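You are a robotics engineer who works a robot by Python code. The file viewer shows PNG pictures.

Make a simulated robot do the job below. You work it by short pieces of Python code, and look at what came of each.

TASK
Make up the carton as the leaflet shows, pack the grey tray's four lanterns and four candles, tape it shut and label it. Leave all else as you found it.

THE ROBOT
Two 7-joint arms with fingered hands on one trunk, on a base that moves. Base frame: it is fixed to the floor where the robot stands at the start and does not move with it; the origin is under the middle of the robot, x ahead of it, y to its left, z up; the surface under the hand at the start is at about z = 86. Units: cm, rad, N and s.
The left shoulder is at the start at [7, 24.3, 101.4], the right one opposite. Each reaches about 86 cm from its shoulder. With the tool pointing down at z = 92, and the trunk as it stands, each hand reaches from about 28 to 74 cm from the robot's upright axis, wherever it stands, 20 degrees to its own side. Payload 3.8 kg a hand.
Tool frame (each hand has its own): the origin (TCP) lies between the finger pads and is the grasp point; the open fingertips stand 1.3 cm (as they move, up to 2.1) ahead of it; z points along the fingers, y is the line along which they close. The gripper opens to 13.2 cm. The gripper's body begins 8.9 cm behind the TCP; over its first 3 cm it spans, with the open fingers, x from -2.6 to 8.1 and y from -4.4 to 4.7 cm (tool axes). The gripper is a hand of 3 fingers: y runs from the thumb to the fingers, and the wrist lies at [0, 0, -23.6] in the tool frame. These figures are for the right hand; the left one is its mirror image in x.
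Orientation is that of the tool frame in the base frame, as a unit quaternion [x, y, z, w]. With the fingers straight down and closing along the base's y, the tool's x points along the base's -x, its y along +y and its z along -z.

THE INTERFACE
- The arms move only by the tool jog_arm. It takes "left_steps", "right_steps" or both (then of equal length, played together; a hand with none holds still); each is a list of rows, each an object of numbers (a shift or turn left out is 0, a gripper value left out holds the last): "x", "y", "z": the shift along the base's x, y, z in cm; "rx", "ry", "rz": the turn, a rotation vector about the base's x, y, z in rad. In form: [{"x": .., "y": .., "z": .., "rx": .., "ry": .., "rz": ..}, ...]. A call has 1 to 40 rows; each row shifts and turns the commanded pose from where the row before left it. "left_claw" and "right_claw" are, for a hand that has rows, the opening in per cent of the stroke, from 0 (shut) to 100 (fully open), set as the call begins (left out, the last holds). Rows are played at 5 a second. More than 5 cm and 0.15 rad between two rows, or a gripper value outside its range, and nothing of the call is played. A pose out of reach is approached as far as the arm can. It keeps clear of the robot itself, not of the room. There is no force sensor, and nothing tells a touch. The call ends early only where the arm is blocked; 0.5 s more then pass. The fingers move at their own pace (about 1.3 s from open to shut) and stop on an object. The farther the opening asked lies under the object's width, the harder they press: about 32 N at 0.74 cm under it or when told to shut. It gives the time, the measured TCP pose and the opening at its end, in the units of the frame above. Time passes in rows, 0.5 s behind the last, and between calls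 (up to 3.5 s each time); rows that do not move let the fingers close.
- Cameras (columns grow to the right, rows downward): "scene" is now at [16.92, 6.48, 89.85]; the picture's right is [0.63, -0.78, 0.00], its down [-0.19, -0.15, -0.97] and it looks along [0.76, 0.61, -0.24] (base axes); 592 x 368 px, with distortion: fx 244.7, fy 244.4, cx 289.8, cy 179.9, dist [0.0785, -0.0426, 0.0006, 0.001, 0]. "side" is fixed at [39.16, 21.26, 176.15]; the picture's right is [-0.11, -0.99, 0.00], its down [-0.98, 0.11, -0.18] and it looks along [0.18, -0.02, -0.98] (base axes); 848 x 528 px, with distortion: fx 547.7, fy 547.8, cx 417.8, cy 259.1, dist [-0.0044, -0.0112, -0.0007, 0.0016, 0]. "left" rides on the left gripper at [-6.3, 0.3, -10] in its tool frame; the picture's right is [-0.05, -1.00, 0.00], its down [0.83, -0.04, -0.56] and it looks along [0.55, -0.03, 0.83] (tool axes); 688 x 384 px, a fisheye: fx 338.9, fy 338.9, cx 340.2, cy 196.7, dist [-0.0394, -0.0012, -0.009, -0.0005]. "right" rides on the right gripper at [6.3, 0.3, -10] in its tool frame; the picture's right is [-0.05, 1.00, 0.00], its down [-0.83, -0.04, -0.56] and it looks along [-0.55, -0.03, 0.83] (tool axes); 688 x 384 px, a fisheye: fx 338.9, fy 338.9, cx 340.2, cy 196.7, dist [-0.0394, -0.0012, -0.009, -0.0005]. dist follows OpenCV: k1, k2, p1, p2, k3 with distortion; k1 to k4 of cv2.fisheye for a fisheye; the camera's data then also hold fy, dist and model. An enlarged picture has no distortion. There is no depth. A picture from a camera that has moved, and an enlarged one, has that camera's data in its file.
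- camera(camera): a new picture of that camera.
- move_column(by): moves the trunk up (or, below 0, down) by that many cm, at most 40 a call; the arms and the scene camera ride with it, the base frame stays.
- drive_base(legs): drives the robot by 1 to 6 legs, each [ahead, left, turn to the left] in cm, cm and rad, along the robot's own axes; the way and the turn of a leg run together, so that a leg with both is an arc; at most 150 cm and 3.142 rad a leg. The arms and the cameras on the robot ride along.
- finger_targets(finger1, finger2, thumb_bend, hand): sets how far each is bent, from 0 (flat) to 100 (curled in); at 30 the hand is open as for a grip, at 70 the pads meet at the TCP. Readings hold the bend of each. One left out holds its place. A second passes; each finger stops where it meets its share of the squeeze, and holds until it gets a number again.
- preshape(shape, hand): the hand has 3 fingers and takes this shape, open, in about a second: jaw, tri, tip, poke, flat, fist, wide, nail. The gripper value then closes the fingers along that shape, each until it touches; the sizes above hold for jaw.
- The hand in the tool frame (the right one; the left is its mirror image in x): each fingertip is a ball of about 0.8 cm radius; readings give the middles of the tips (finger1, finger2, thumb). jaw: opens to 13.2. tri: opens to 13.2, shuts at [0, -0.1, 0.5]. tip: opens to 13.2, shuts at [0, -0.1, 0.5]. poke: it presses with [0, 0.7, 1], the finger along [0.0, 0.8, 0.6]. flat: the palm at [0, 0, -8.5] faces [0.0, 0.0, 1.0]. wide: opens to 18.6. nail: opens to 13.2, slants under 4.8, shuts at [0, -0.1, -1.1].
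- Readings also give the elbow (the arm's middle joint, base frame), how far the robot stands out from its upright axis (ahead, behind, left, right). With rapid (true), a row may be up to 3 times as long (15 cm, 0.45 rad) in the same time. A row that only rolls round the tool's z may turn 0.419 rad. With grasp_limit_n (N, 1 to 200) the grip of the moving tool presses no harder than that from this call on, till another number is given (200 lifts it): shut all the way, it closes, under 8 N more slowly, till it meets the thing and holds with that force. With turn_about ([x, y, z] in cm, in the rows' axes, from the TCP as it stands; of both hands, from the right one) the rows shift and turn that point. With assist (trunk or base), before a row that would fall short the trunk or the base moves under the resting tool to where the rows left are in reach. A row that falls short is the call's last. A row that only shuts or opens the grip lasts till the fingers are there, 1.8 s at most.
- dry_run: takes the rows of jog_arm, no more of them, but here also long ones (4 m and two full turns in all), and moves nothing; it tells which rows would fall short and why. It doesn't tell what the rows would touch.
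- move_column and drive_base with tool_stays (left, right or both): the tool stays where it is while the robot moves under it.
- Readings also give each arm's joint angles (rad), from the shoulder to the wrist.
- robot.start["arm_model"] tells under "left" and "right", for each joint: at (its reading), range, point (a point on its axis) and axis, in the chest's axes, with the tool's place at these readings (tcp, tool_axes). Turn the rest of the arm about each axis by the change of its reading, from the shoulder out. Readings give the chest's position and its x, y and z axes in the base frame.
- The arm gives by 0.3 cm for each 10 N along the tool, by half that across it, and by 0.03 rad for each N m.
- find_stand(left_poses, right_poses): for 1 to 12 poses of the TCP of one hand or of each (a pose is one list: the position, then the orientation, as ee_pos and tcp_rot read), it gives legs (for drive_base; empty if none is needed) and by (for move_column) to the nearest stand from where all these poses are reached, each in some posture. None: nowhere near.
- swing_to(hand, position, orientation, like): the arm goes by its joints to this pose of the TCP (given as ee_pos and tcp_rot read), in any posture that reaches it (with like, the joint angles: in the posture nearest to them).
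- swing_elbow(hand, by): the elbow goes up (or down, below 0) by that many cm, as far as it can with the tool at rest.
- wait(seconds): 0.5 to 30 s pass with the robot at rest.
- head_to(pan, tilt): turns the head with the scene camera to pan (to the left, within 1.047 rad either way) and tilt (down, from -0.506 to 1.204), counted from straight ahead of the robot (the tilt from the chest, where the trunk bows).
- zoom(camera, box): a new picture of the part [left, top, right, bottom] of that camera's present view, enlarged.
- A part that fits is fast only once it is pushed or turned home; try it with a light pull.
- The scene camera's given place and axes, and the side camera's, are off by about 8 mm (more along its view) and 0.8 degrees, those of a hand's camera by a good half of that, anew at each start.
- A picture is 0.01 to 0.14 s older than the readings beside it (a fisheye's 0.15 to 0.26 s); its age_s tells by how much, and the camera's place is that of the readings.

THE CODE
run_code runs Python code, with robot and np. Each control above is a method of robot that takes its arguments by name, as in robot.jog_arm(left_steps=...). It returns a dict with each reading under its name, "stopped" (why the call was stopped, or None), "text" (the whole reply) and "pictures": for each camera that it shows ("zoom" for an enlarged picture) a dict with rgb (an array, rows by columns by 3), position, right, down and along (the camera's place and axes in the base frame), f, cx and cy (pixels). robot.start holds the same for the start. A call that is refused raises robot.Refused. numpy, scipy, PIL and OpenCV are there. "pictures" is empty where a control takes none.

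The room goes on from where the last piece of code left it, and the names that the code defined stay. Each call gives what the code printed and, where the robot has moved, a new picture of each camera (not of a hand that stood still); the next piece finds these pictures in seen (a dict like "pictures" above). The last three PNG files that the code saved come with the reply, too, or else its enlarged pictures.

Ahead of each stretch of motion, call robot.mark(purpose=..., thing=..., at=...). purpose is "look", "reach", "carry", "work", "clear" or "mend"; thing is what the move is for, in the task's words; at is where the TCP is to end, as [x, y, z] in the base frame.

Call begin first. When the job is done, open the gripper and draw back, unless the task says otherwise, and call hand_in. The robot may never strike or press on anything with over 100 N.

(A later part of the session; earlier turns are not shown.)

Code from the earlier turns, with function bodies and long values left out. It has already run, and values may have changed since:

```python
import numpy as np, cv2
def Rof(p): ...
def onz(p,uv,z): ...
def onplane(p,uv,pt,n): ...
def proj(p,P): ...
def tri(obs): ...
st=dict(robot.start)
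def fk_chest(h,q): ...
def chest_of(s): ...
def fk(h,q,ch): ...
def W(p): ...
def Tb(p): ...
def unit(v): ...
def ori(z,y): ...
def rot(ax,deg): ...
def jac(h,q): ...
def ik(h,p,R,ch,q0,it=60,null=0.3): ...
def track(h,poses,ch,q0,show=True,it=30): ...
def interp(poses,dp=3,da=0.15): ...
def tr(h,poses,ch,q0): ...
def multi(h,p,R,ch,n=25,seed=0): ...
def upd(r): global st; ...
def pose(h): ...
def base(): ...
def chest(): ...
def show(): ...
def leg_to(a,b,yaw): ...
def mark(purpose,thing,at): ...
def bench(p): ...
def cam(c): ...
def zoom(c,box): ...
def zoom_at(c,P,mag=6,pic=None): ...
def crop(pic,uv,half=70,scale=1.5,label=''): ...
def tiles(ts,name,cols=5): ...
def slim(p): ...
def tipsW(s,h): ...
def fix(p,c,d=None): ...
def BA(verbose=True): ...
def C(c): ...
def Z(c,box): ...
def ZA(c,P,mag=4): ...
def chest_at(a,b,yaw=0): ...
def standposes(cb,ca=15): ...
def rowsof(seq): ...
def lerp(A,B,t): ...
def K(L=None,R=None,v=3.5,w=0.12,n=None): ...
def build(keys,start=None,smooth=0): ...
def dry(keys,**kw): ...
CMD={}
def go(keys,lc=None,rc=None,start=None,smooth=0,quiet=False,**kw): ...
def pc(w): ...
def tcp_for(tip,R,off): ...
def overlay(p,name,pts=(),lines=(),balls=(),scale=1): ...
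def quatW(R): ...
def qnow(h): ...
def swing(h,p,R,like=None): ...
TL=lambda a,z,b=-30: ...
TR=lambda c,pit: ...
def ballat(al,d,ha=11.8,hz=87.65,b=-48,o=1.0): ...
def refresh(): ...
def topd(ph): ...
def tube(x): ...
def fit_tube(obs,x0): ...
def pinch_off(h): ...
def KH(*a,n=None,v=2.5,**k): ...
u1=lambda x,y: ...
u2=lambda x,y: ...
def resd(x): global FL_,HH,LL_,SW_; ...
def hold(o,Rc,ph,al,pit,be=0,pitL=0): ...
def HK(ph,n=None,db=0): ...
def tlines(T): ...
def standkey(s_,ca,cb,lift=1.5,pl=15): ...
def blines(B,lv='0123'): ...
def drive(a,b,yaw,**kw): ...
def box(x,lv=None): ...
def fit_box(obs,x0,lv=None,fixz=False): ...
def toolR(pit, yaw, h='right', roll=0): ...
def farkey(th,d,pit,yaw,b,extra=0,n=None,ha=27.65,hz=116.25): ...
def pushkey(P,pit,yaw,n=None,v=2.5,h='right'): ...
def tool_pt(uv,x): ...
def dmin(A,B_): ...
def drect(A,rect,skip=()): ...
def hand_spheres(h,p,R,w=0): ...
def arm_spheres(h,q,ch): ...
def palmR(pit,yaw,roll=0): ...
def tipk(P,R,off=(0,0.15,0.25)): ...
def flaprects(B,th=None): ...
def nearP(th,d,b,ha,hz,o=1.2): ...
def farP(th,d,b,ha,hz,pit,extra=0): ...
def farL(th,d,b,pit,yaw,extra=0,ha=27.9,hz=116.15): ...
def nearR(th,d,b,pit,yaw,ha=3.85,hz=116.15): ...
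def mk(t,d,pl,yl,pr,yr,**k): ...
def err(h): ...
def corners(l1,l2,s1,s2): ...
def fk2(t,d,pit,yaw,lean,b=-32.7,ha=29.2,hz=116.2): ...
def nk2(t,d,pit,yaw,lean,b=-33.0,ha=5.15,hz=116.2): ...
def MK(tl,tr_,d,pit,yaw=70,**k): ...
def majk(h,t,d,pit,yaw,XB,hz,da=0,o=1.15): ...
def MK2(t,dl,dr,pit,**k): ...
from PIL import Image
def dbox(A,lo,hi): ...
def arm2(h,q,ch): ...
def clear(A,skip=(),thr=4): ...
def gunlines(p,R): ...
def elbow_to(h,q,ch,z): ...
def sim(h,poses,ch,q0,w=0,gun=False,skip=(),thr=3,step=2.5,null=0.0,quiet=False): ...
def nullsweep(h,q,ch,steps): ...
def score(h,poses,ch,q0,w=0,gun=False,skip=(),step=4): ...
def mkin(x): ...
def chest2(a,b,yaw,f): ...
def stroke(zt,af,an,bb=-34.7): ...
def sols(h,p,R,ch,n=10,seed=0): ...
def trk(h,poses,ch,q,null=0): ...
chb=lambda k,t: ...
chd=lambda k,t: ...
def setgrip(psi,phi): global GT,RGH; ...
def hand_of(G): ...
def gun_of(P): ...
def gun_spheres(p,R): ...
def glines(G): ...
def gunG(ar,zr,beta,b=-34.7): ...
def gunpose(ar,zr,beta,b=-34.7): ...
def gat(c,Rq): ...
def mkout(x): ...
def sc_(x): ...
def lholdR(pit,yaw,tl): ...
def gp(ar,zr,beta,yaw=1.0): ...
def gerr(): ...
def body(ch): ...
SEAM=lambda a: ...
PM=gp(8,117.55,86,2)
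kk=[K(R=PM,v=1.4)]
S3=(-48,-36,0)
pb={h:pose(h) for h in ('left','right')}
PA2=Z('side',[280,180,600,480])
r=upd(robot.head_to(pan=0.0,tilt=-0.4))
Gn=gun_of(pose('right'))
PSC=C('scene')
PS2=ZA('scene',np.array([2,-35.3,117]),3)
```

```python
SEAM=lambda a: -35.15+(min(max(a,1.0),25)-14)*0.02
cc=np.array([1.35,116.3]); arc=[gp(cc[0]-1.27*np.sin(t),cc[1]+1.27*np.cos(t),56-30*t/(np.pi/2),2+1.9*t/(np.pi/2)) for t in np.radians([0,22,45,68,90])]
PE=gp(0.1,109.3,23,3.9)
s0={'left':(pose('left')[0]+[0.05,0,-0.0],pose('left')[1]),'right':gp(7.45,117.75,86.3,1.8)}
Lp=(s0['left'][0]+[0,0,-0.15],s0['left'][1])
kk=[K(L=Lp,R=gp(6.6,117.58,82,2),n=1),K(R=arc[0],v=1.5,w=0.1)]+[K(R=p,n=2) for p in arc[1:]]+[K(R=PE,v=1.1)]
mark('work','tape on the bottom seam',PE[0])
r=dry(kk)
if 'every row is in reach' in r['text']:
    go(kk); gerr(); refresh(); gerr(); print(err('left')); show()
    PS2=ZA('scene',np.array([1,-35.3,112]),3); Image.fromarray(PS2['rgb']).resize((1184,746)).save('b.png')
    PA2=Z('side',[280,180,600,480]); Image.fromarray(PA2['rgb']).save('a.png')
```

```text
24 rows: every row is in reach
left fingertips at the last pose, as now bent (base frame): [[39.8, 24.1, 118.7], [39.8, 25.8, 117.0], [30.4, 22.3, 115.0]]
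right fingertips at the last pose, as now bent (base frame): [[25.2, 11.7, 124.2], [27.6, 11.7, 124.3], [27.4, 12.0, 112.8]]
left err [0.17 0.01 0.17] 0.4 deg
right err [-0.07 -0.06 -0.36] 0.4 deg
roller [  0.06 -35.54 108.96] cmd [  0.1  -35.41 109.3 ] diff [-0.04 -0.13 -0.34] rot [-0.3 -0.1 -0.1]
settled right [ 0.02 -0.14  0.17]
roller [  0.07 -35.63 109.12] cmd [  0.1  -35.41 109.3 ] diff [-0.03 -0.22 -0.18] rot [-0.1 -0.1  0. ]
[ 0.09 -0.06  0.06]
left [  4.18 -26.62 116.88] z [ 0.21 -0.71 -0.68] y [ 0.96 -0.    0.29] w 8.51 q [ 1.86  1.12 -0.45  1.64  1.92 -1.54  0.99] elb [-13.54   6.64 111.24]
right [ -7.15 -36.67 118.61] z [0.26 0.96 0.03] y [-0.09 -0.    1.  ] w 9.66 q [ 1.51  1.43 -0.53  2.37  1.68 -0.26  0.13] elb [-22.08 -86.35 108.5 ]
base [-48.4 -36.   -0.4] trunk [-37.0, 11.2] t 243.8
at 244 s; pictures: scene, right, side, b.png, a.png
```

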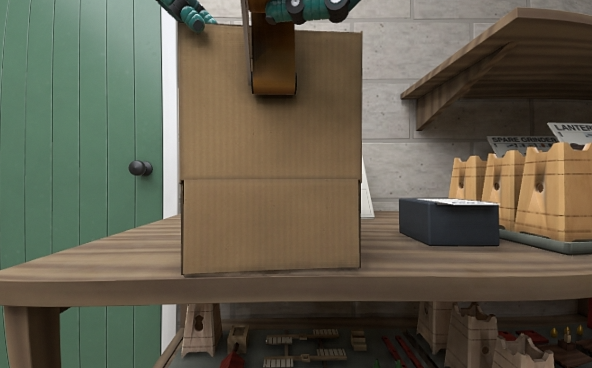

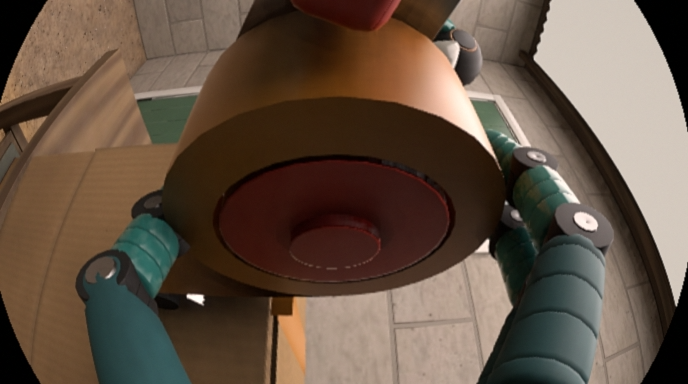

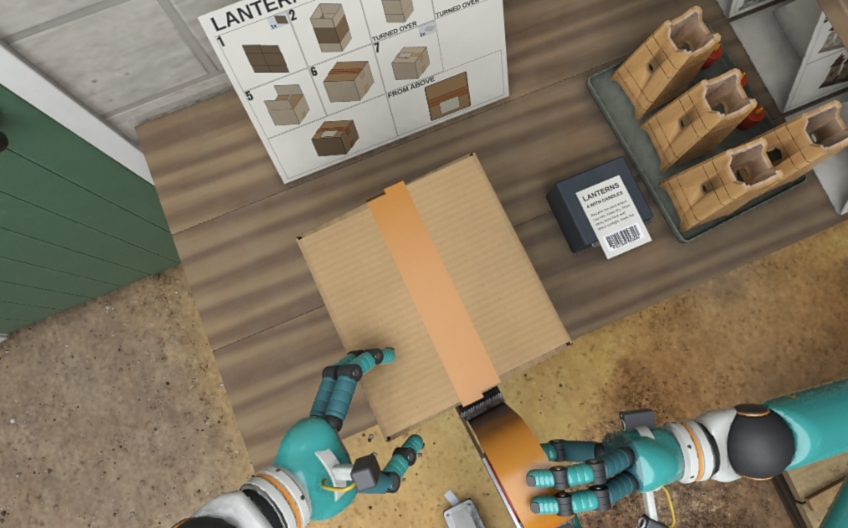

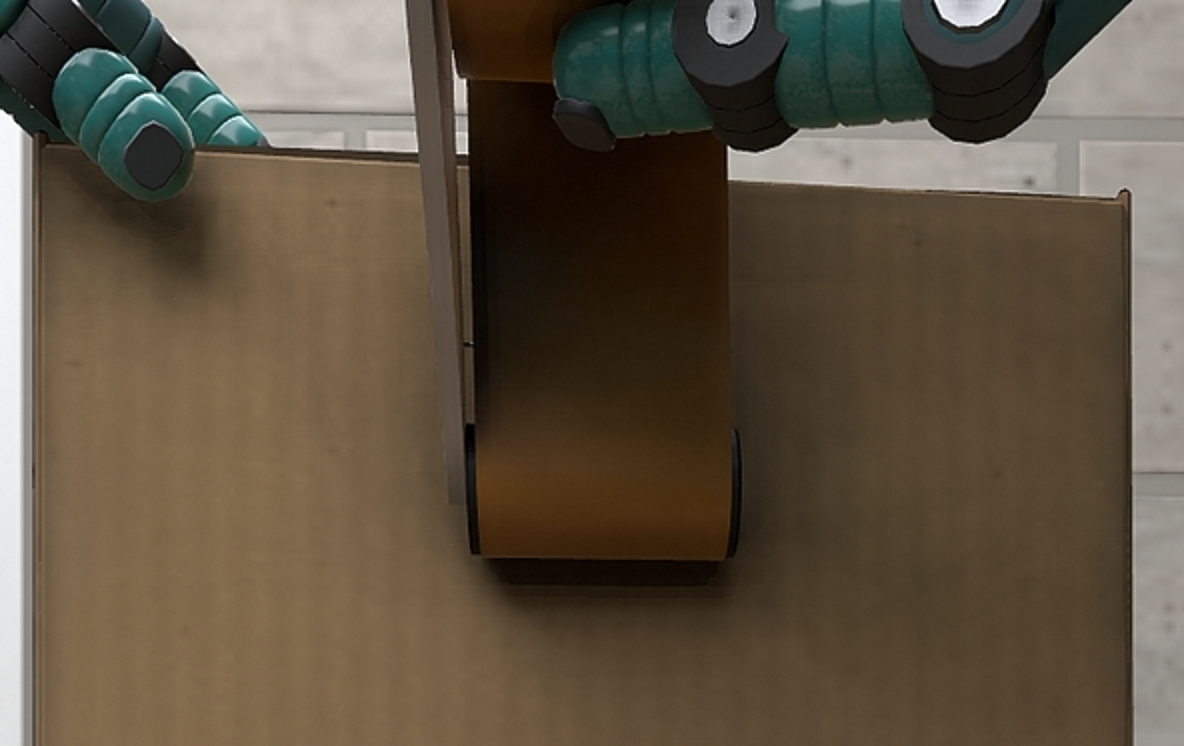

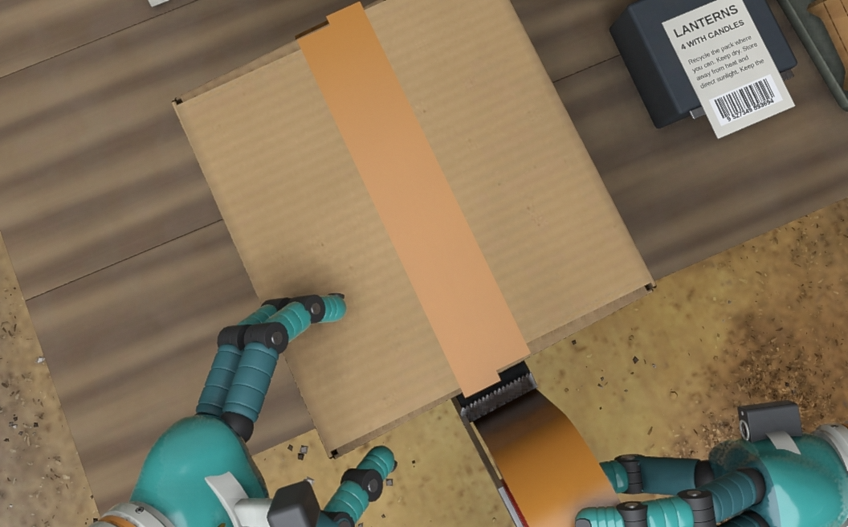

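```python
PB3=Z('right',[140,240,330,384]); im=np.clip((PB3['rgb']/255.)**0.6*255,0,255).astype('uint8'); Image.fromarray(im).save('b.png')
PA3=Z('side',[435,365,535,435]); im=np.clip((PA3['rgb']/255.)**0.6*255,0,255).astype('uint8'); Image.fromarray(im).save('a.png')
PL=Z('left',[330,0,560,160]); im=np.clip((PL['rgb']/255.)**0.7*255,0,255).astype('uint8'); Image.fromarray(im).save('c.png')
print([onz(PA2,uv,116.3) for uv in((333,459),(655,289),(172,100))])
```

```text
[array([  0.63, -24.37, 116.3 ]), array([  2.5, -46.6, 116.3]), array([ 25.06, -22.91, 116.3 ])]
at 244 s; pictures: b.png, a.png, c.png
```

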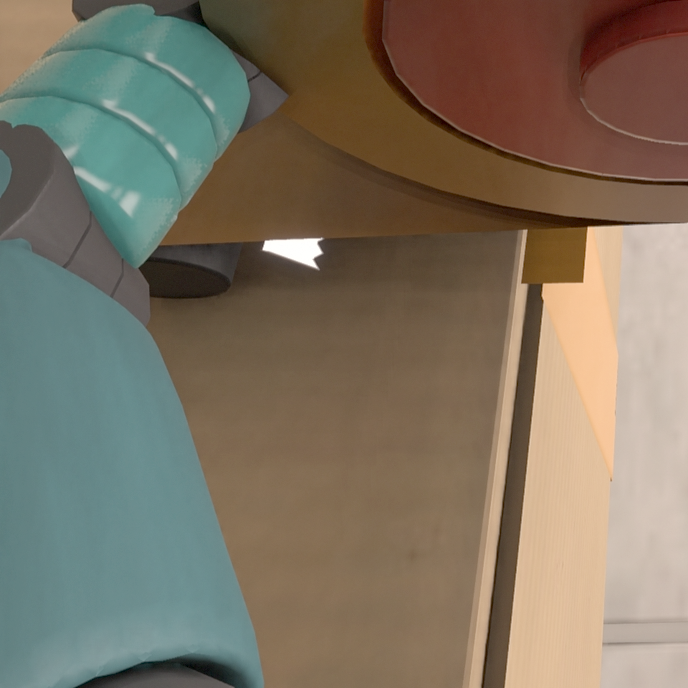

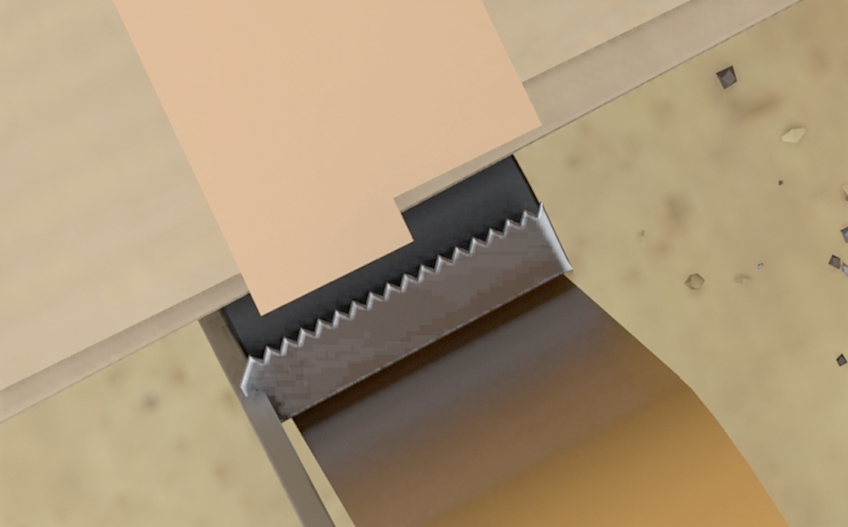

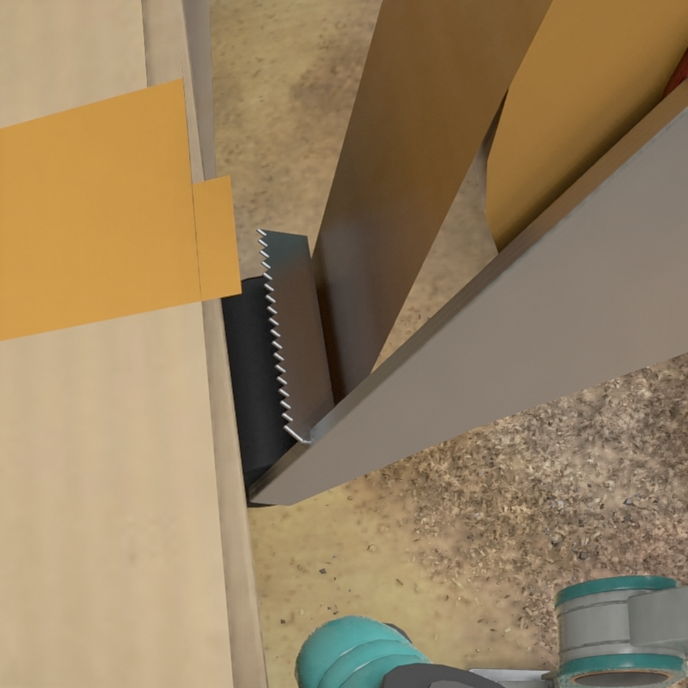

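```python
def gam(p,g=0.55): return Image.fromarray(np.clip((p['rgb']/255.)**g*255,0,255).astype('uint8'))
PS3=ZA('scene',np.array([1,-35.5,109.5]),6); gam(PS3).resize((1184,746)).save('a.png')
Gn=gun_of(pose('right')); PB4=Z('right',[150,270,290,330]); gam(PB4,0.5).save('b.png')
pp=dict(PB4); pp['rgb']=np.array(gam(PB4,0.5)); overlay(pp,'c.png',lines=glines(Gn)+[((1.6,-37.9,116.3),(1.6,-37.9,108)),((1.2,-33.1,116.3),(1.2,-33.1,108)),((0.65,-24.4,116.3),(2.5,-46.6,116.3))])
```

```text
at 244 s; pictures: a.png, b.png, c.png
```

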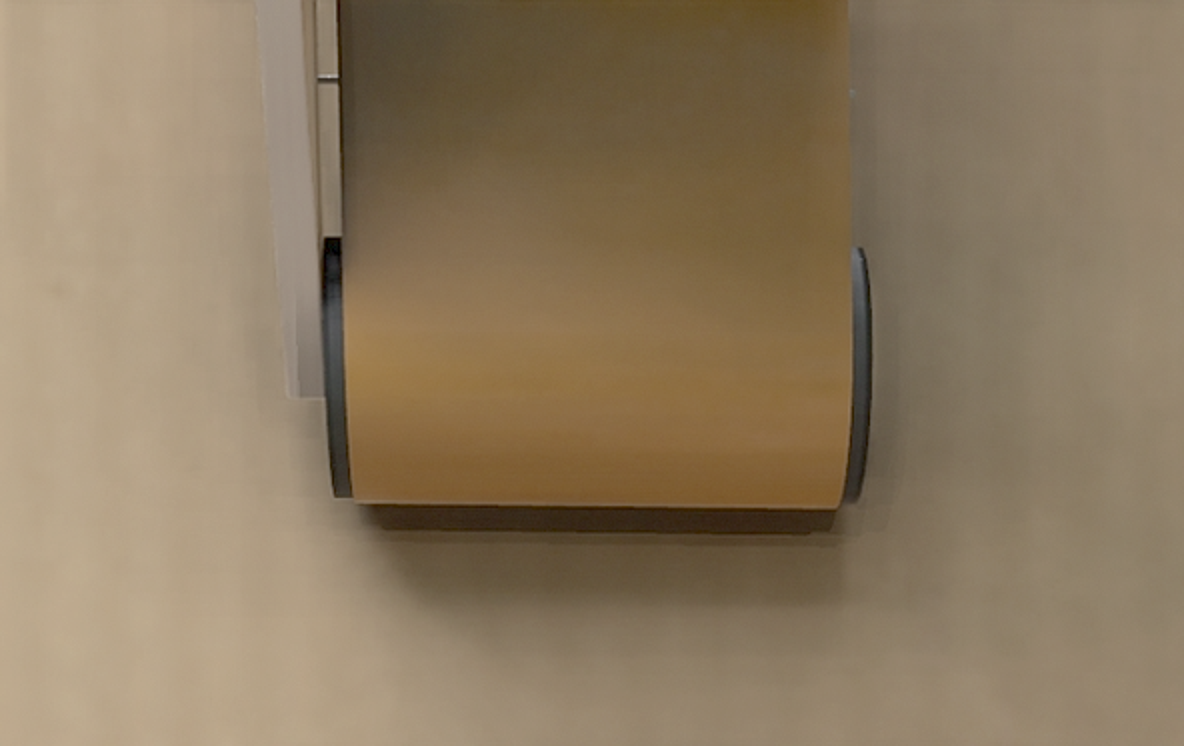

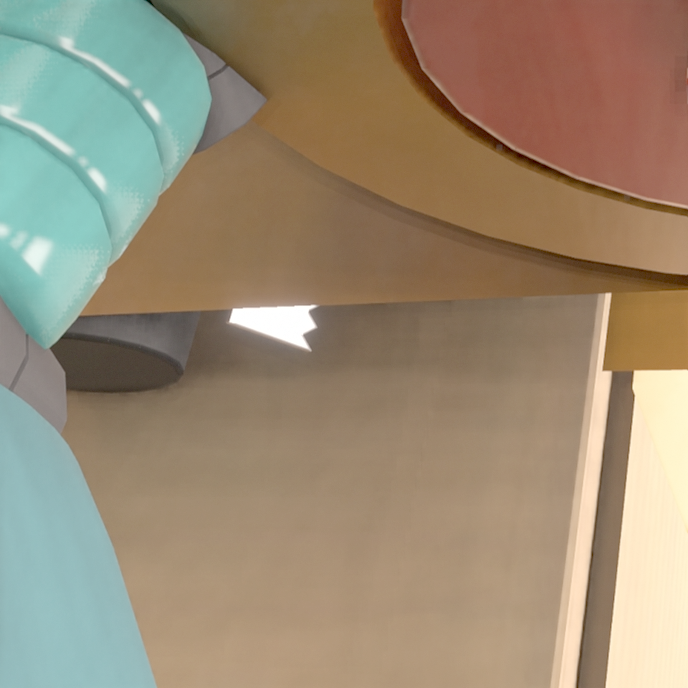

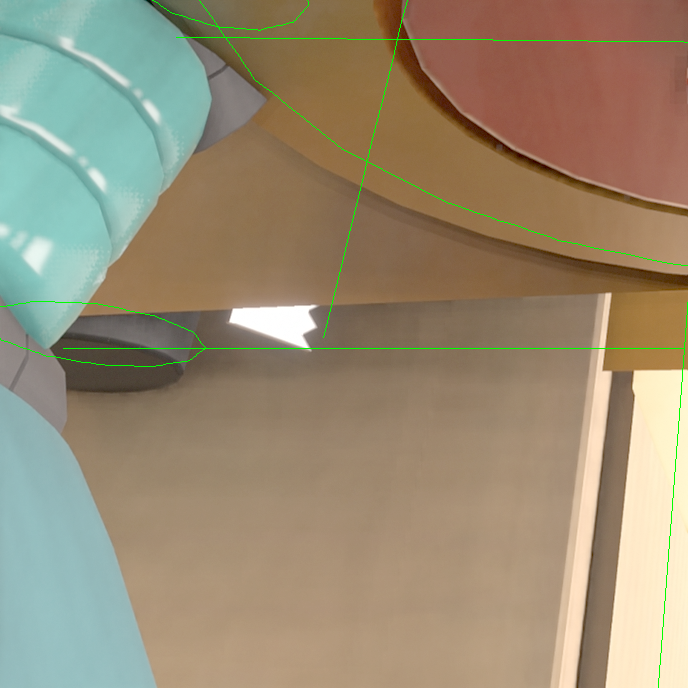

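```python
mark('mend','tape on the bottom seam',gp(-1.2,109.6,21,4.5)[0])
go([K(L=(CMD['left'][0]+[0.1,0,-0.35],CMD['left'][1]),R=gp(-1.2,109.6,21,4.5),n=2)],start=CMD.copy()); refresh(); gerr(); print(err('left'))
PB3=Z('right',[140,240,330,384]); gam(PB3).save('b.png')
PA3=Z('side',[435,365,535,435]); gam(PA3).save('a.png')
PS3=ZA('scene',np.array([1,-35.5,112]),4); gam(PS3).resize((1184,746)).save('c.png')
```

```text
left err [ 0.06 -0.06  0.25] 1.1 deg
right err [ 0.12  0.02 -0.46] 0.2 deg
settled left [-0.19 -0.14 -0.04]
settled right [-0.06 -0.    0.19]
roller [ -1.11 -35.36 109.37] cmd [ -1.2  -35.41 109.6 ] diff [ 0.09  0.05 -0.23] rot [ 0.2 -0.2  0.1]
[-0.14 -0.2   0.21]
at 245 s; pictures: scene, right, side, b.png, a.png, c.png
```

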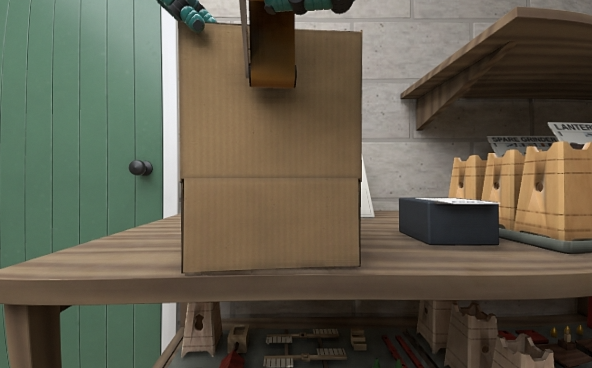

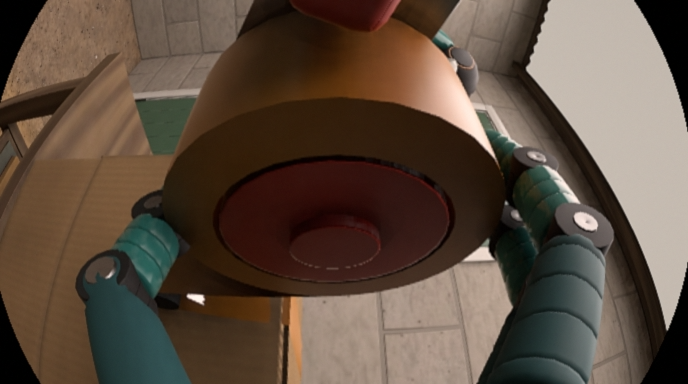

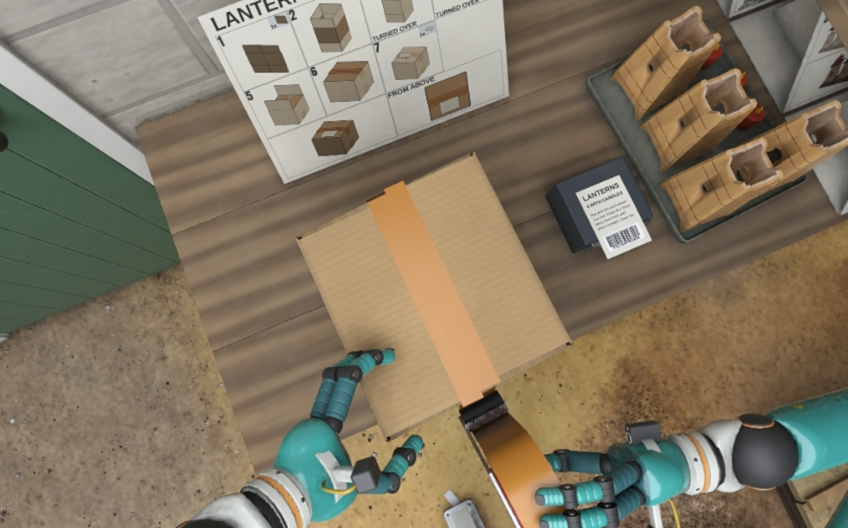

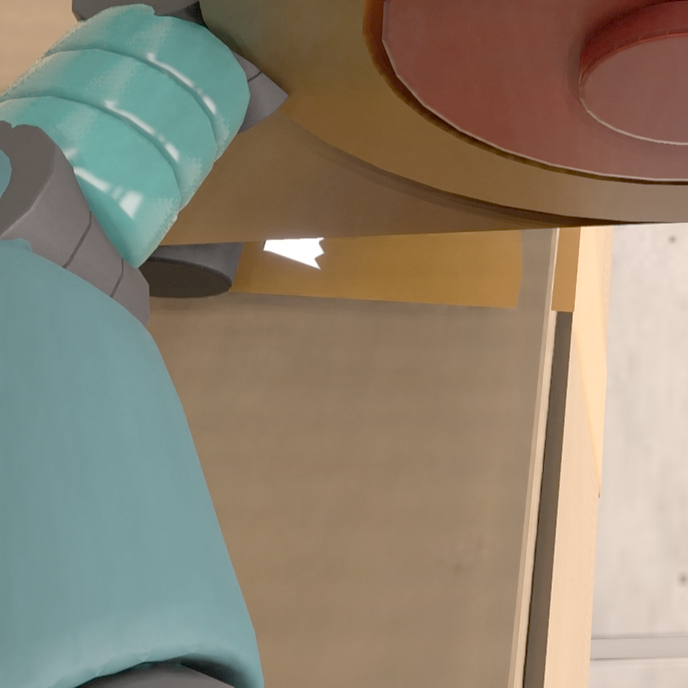

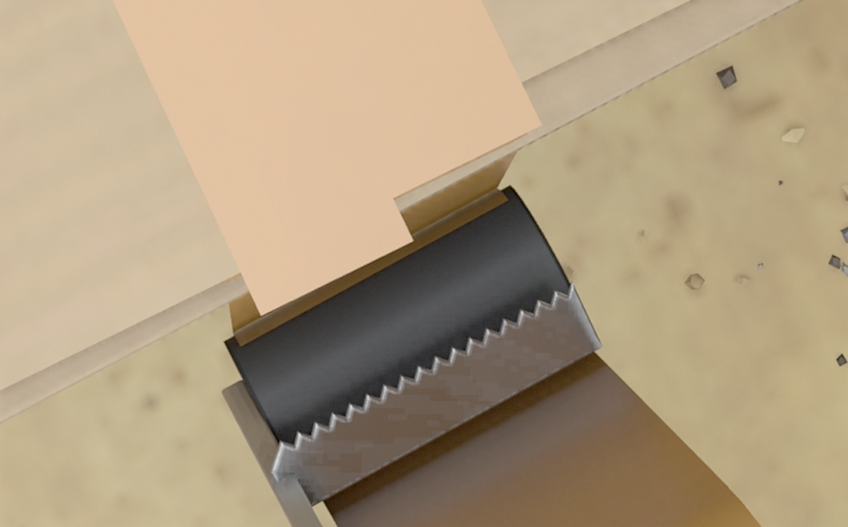

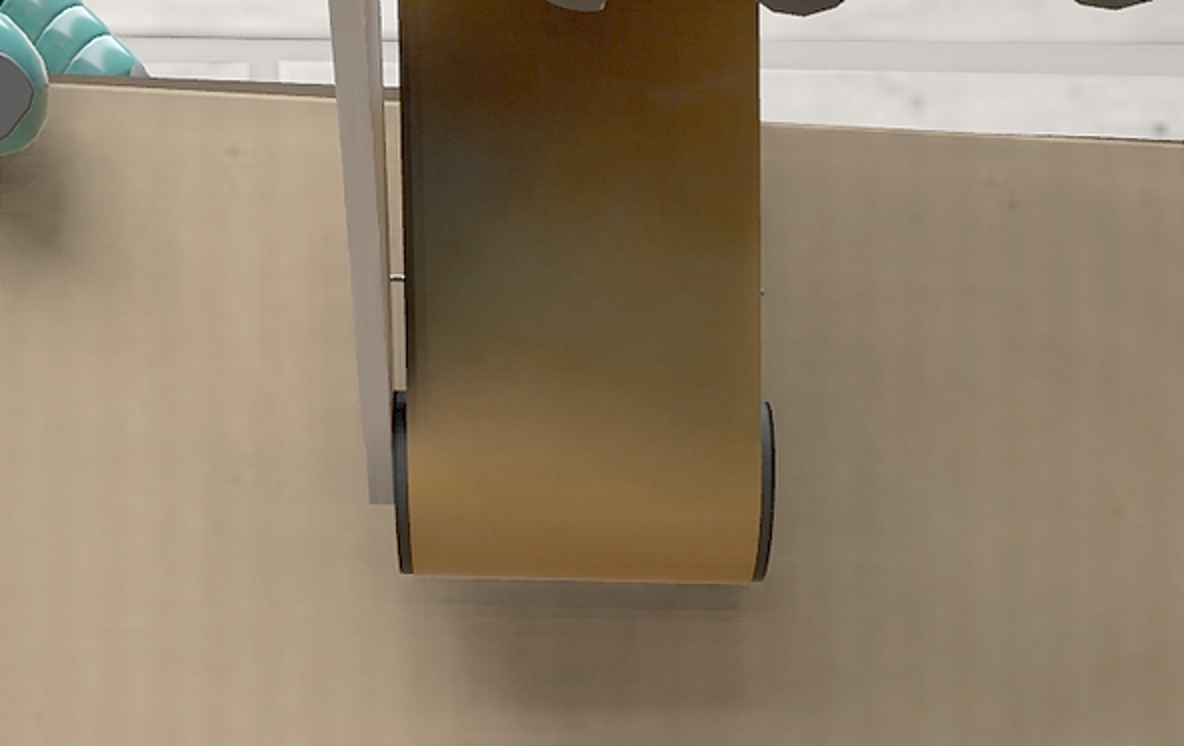

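```python
Pu=gp(0.4,115.2,24,4.8); mark('mend','tape on the bottom seam',Pu[0])
go([K(L=(CMD['left'][0]+[0.05,0,-0.2],CMD['left'][1]),R=gp(-0.7,114.9,23,4.8),v=1.8),K(R=Pu,n=3)],start=CMD.copy()); refresh(); gerr(); print(err('left'))
PB3=Z('right',[140,240,330,384]); gam(PB3).save('b.png')
PA2=Z('side',[280,180,600,480]); print(); Image.fromarray(PA2['rgb']).save('a.png')
PS3=ZA('scene',np.array([1,-35.5,112]),4); gam(PS3).resize((1184,746)).save('c.png')
```

```text
left err [-0.03 -0.06  0.46] 1.4 deg
right err [-0.21  0.16 -0.27] 0.5 deg
roller [  0.13 -35.3  114.93] cmd [  0.4  -35.41 115.2 ] diff [-0.27  0.11 -0.27] rot [-0.2  0.   0.2]
[-0.11 -0.16  0.48]
at 247 s; pictures: scene, right, side, b.png, a.png, c.png
```

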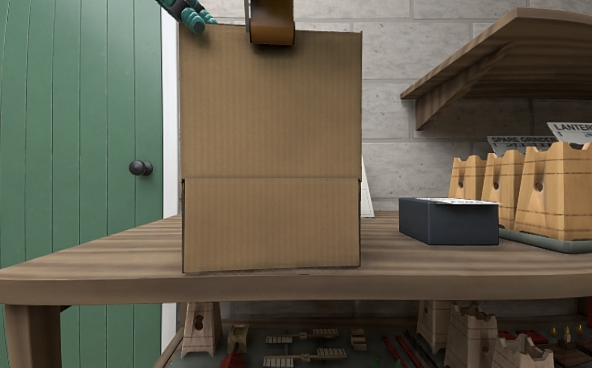

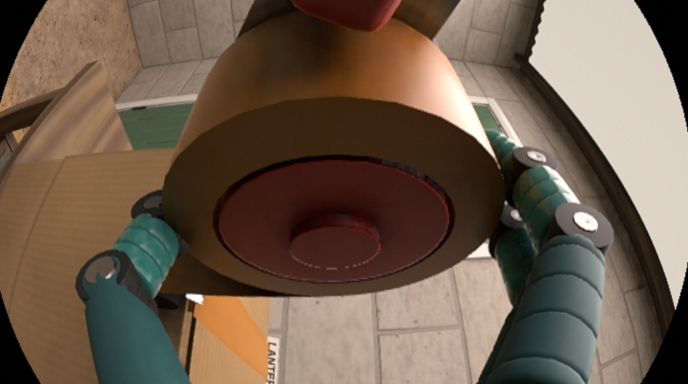

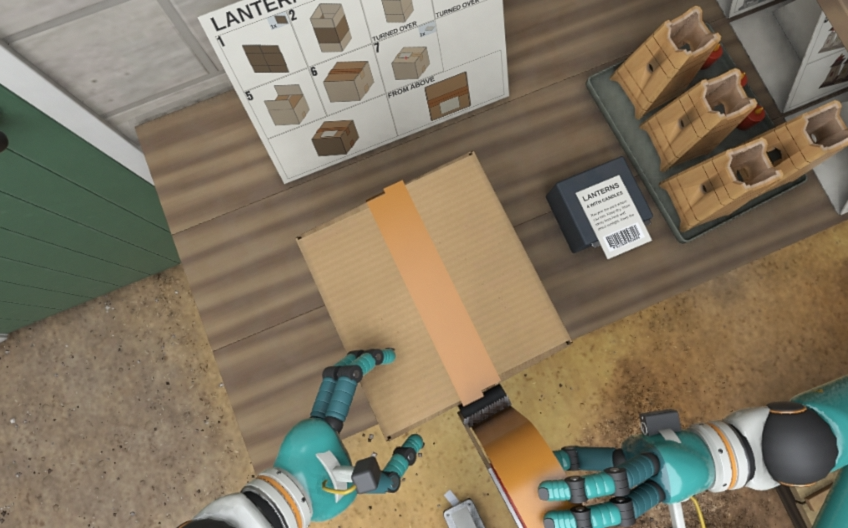

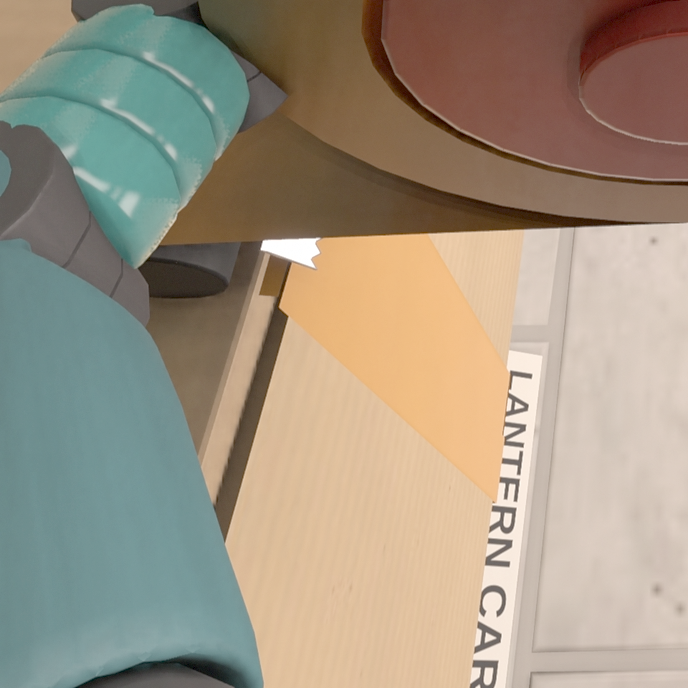

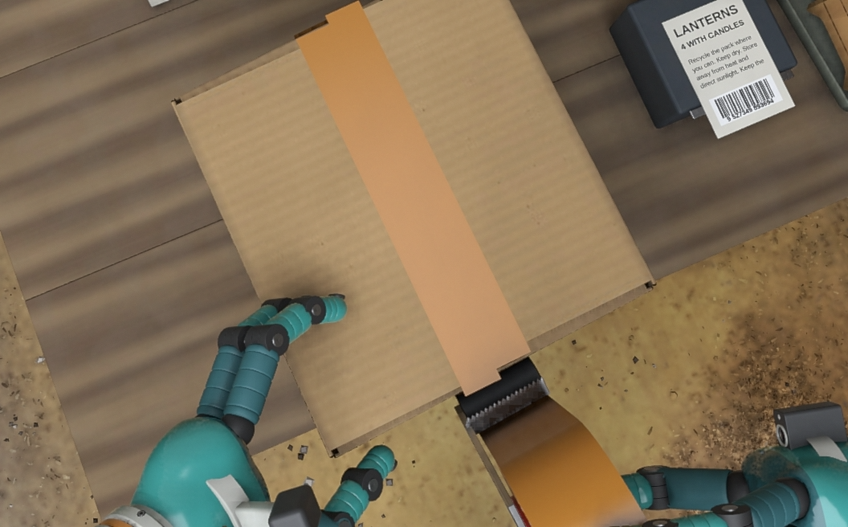

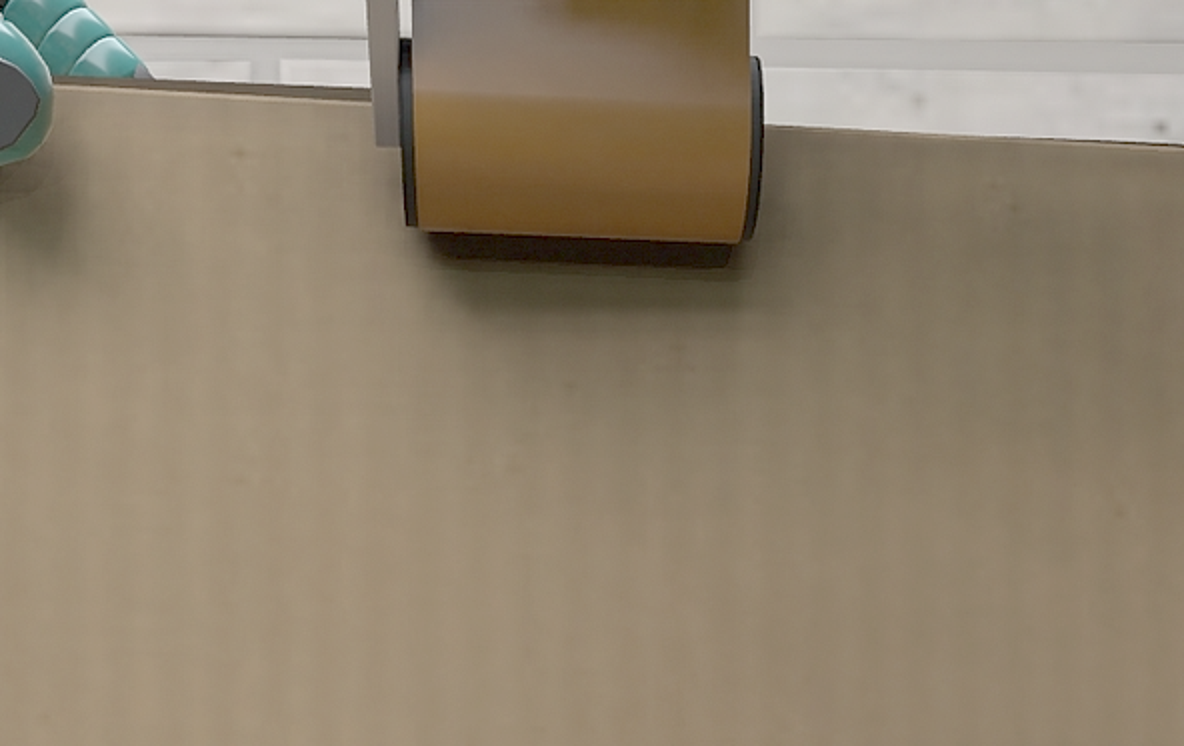

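```python
mark('work','tape on the bottom seam',gp(0.9,109.4,24,5)[0])
go([K(R=gp(0.7,115.2,24,5),n=1),K(R=gp(0.9,112.7,24,5),v=0.85)],start=CMD.copy()); refresh(); gerr(); print(err('left'),st['right_fingertips'])
PB3=Z('right',[140,240,330,384]); gam(PB3).save('b.png')
PA2=Z('side',[280,180,600,480]); Image.fromarray(PA2['rgb']).save('a.png')
```

```text
right err [-0.11  0.18 -0.15] 0.4 deg
settled left [-0.16  0.08 -0.16]
settled right [-0.15  0.1   0.01]
roller [  0.6  -35.14 112.53] cmd [  0.9  -35.41 112.7 ] diff [-0.3   0.27 -0.17] rot [-0.2  0.2  0.1]
[-0.09 -0.04  0.34] [[1.16, 5.67, 0.49], [-1.21, 5.7, 0.64], [-0.06, -5.86, 0.36]]
at 248 s; pictures: scene, right, side, b.png, a.png
```

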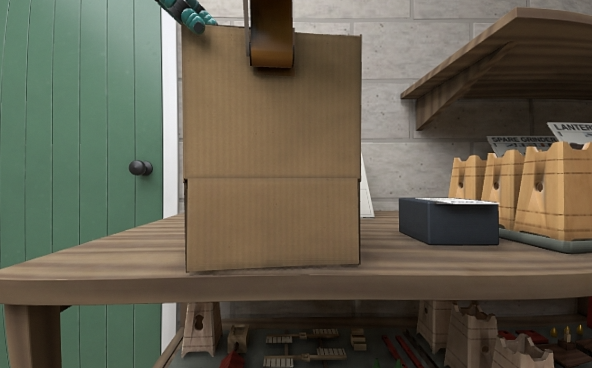

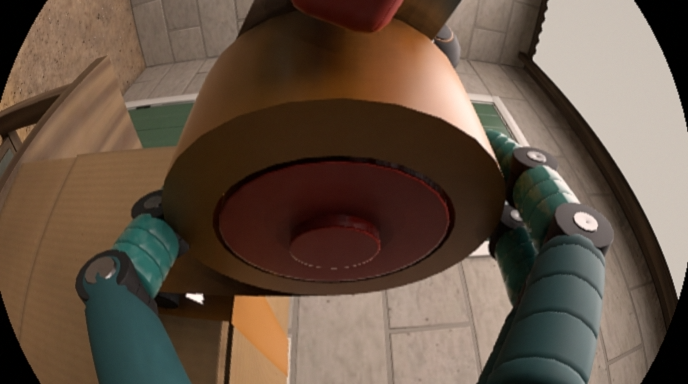

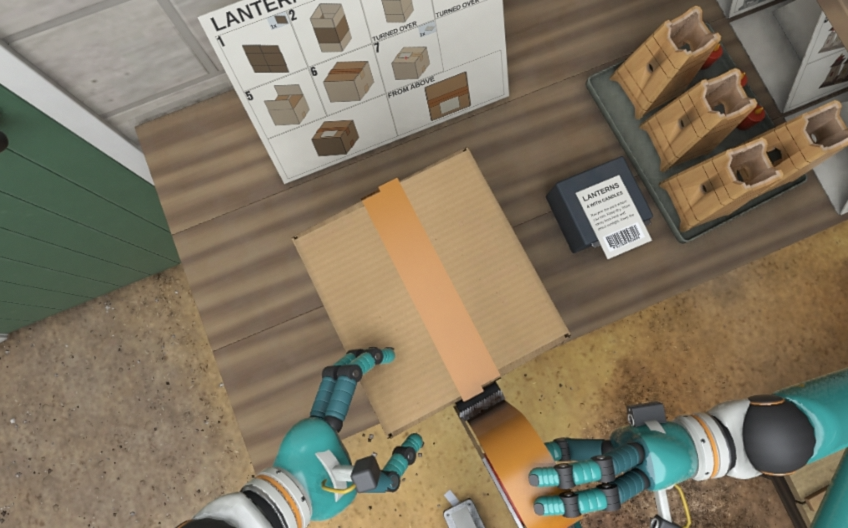

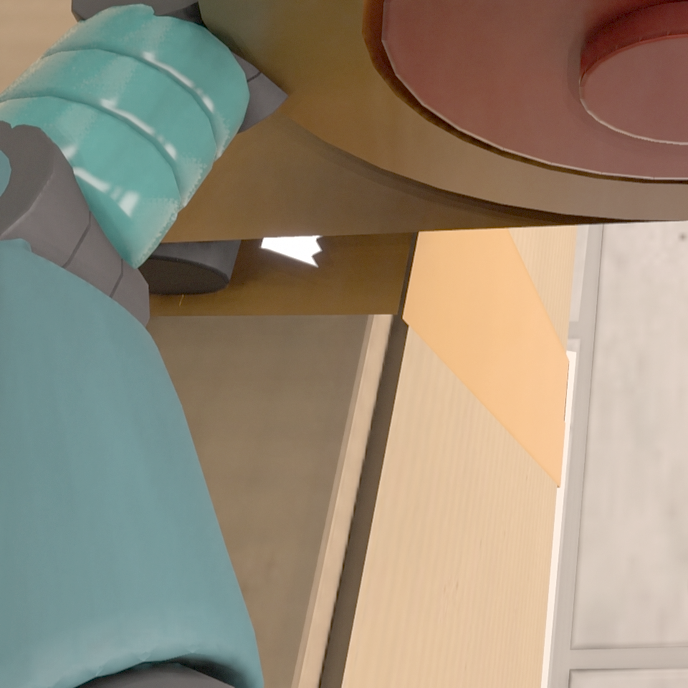

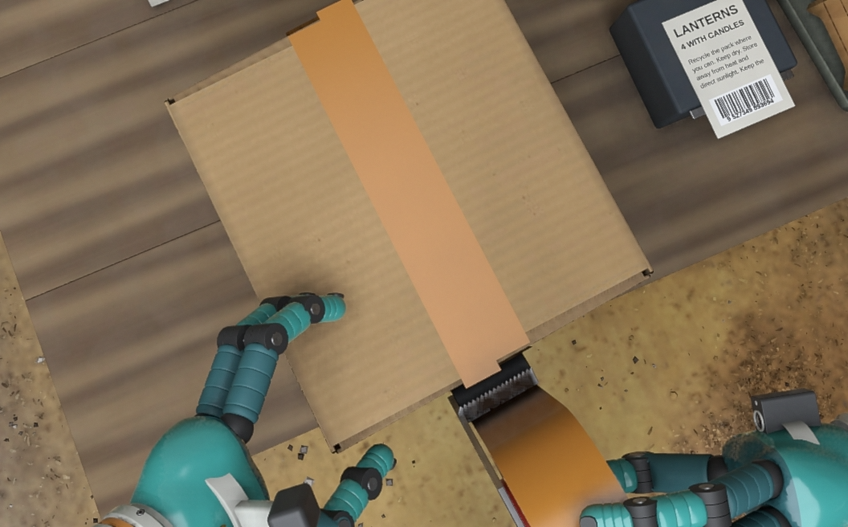

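```python
cs=[onz(PA2,uv,116.3) for uv in((336,453),(653,274),(165,100))]; print(cs, np.degrees(np.arctan2(cs[1][0]-cs[0][0],cs[0][1]-cs[1][1])))
SEAM=lambda a:-35.75
go([K(R=gp(1.45,109.4,24,7.2),v=0.85)],start=CMD.copy()); refresh(); gerr(); print(err('left'),st['right_fingertips'])
PB3=Z('right',[140,240,330,384]); gam(PB3).save('b.png')
PA2=Z('side',[280,180,600,480]); Image.fromarray(PA2['rgb']).save('a.png')
PS3=ZA('scene',np.array([1,-35.5,111]),4); gam(PS3).resize((1184,746)).save('c.png')
```

```text
[array([  0.89, -24.66, 116.3 ]), array([  3.38, -46.87, 116.3 ]), array([ 25.23, -22.5 , 116.3 ])] 6.412492339616503
right err [-0.18 -0.01 -0.25] 0.5 deg
settled left [-0.22 -0.    0.03]
roller [  1.19 -35.69 109.11] cmd [  1.45 -35.75 109.4 ] diff [-0.26  0.06 -0.29] rot [-0.1  0.5  0.2]
[-0.06 -0.    0.44] [[1.16, 5.67, 0.49], [-1.21, 5.7, 0.64], [-0.06, -5.86, 0.36]]
at 250 s; pictures: scene, right, side, b.png, a.png, c.png
```

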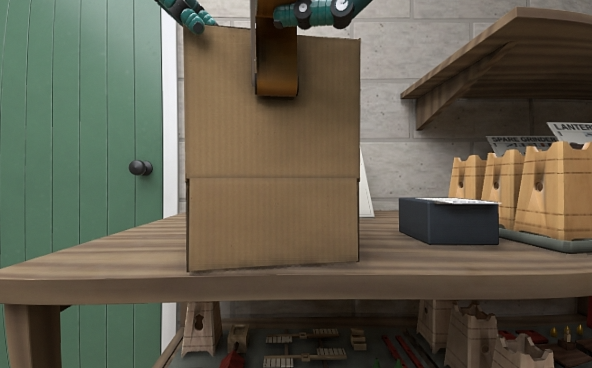

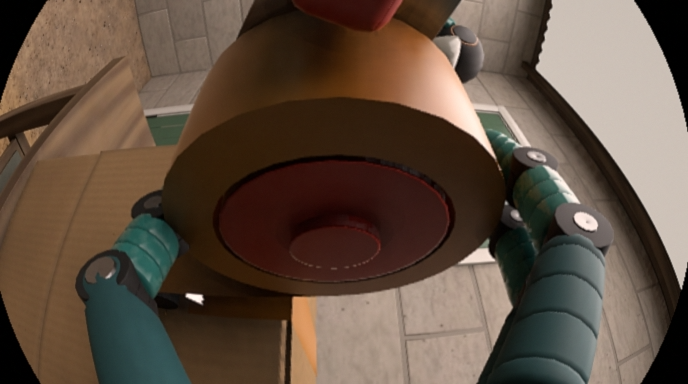

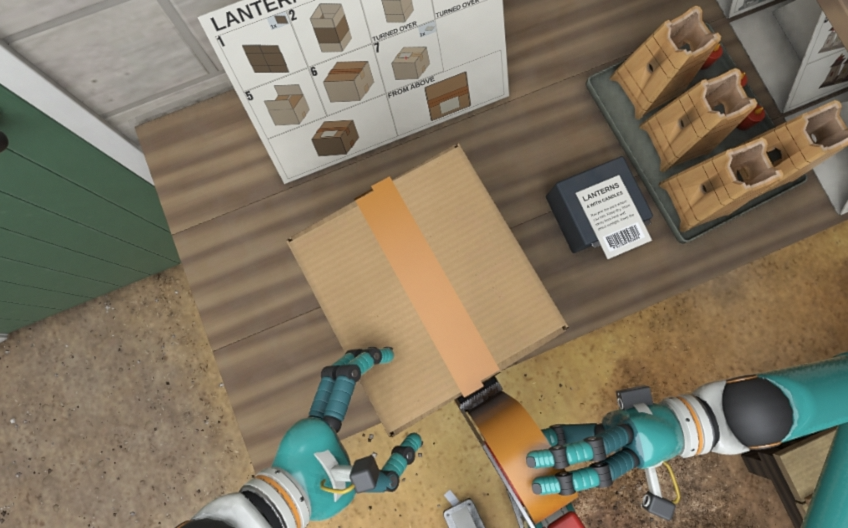

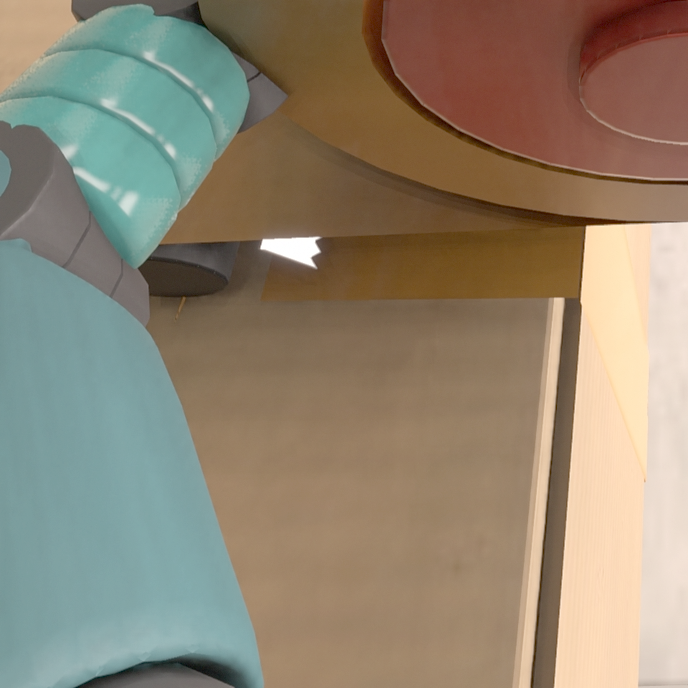

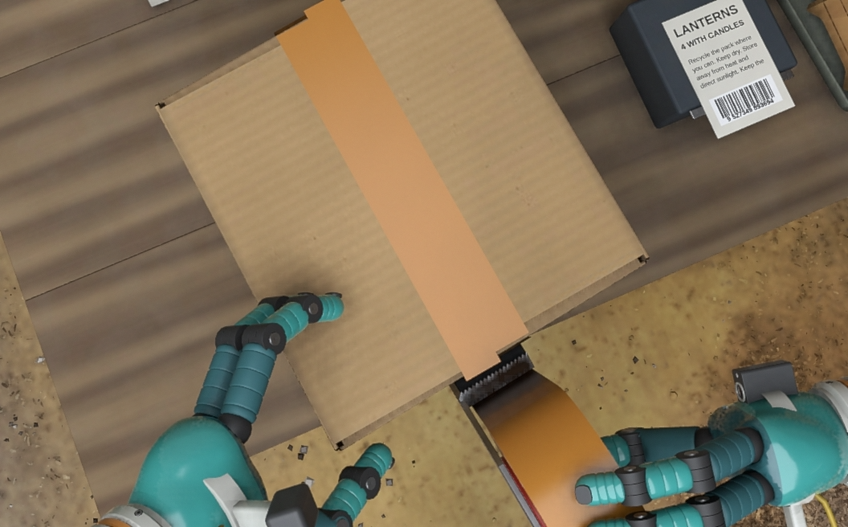

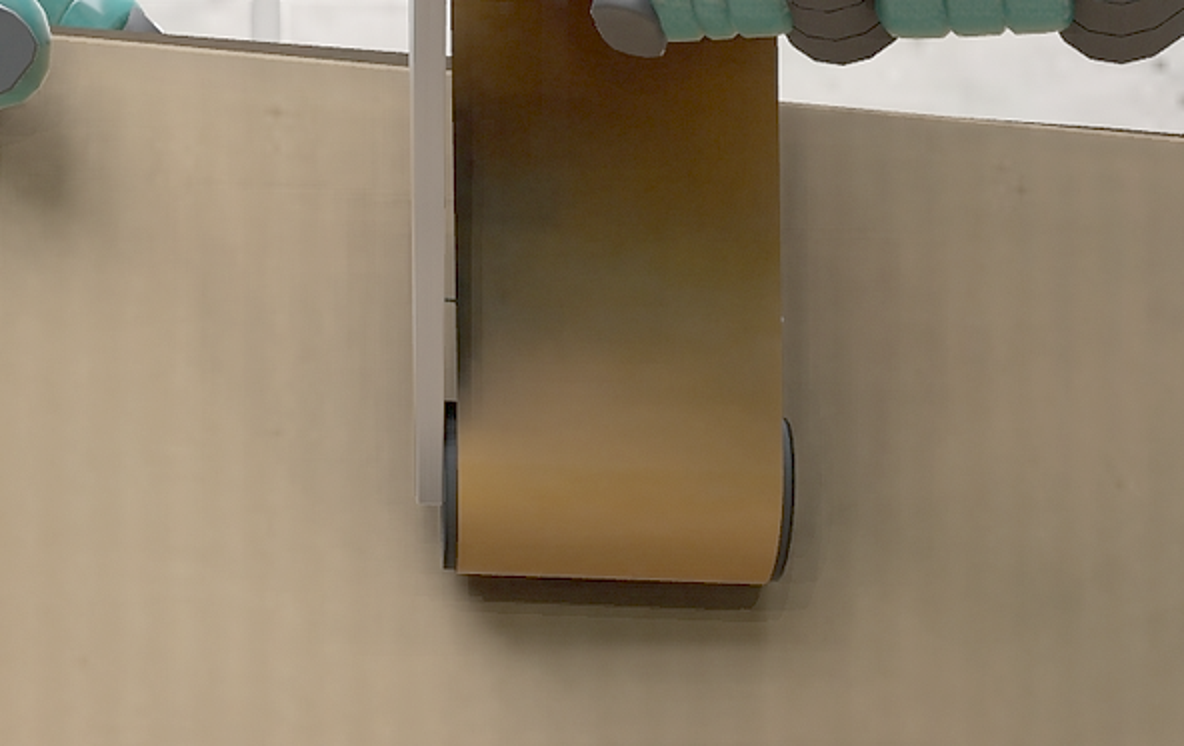

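```python
dbl=lambda be:-0.86*np.cos(np.radians(be))+2.59*np.sin(np.radians(be))
kk=[K(R=gp(1.5,109.4,45,8.2),w=0.1),K(R=gp(1.6+1.25-dbl(56),109.55,56,8.4),w=0.07)]
mark('work','cut the tape',kk[-1]['right'][0])
go(kk,start=CMD.copy()); refresh(); gerr(); print(err('left'),st['right_fingertips'])
PB3=Z('right',[140,240,330,384]); gam(PB3).save('b.png')
PL=Z('left',[330,0,560,160]); gam(PL).save('a.png')
PS3=ZA('scene',np.array([1,-35.5,111]),4); gam(PS3).resize((1184,746)).save('c.png')
```

```text
right err [-0.27  0.06 -0.21] 0.8 deg
settled right [-0.09  0.01  0.23]
roller [  0.78 -35.67 109.57] cmd [  1.18 -35.75 109.55] diff [-0.41  0.08  0.02] rot [0.  0.2 0.5]
[-0.03  0.1   0.48] [[1.16, 5.67, 0.49], [-1.18, 5.56, 0.49], [-0.06, -5.86, 0.36]]
at 252 s; pictures: scene, right, side, b.png, a.png, c.png
```

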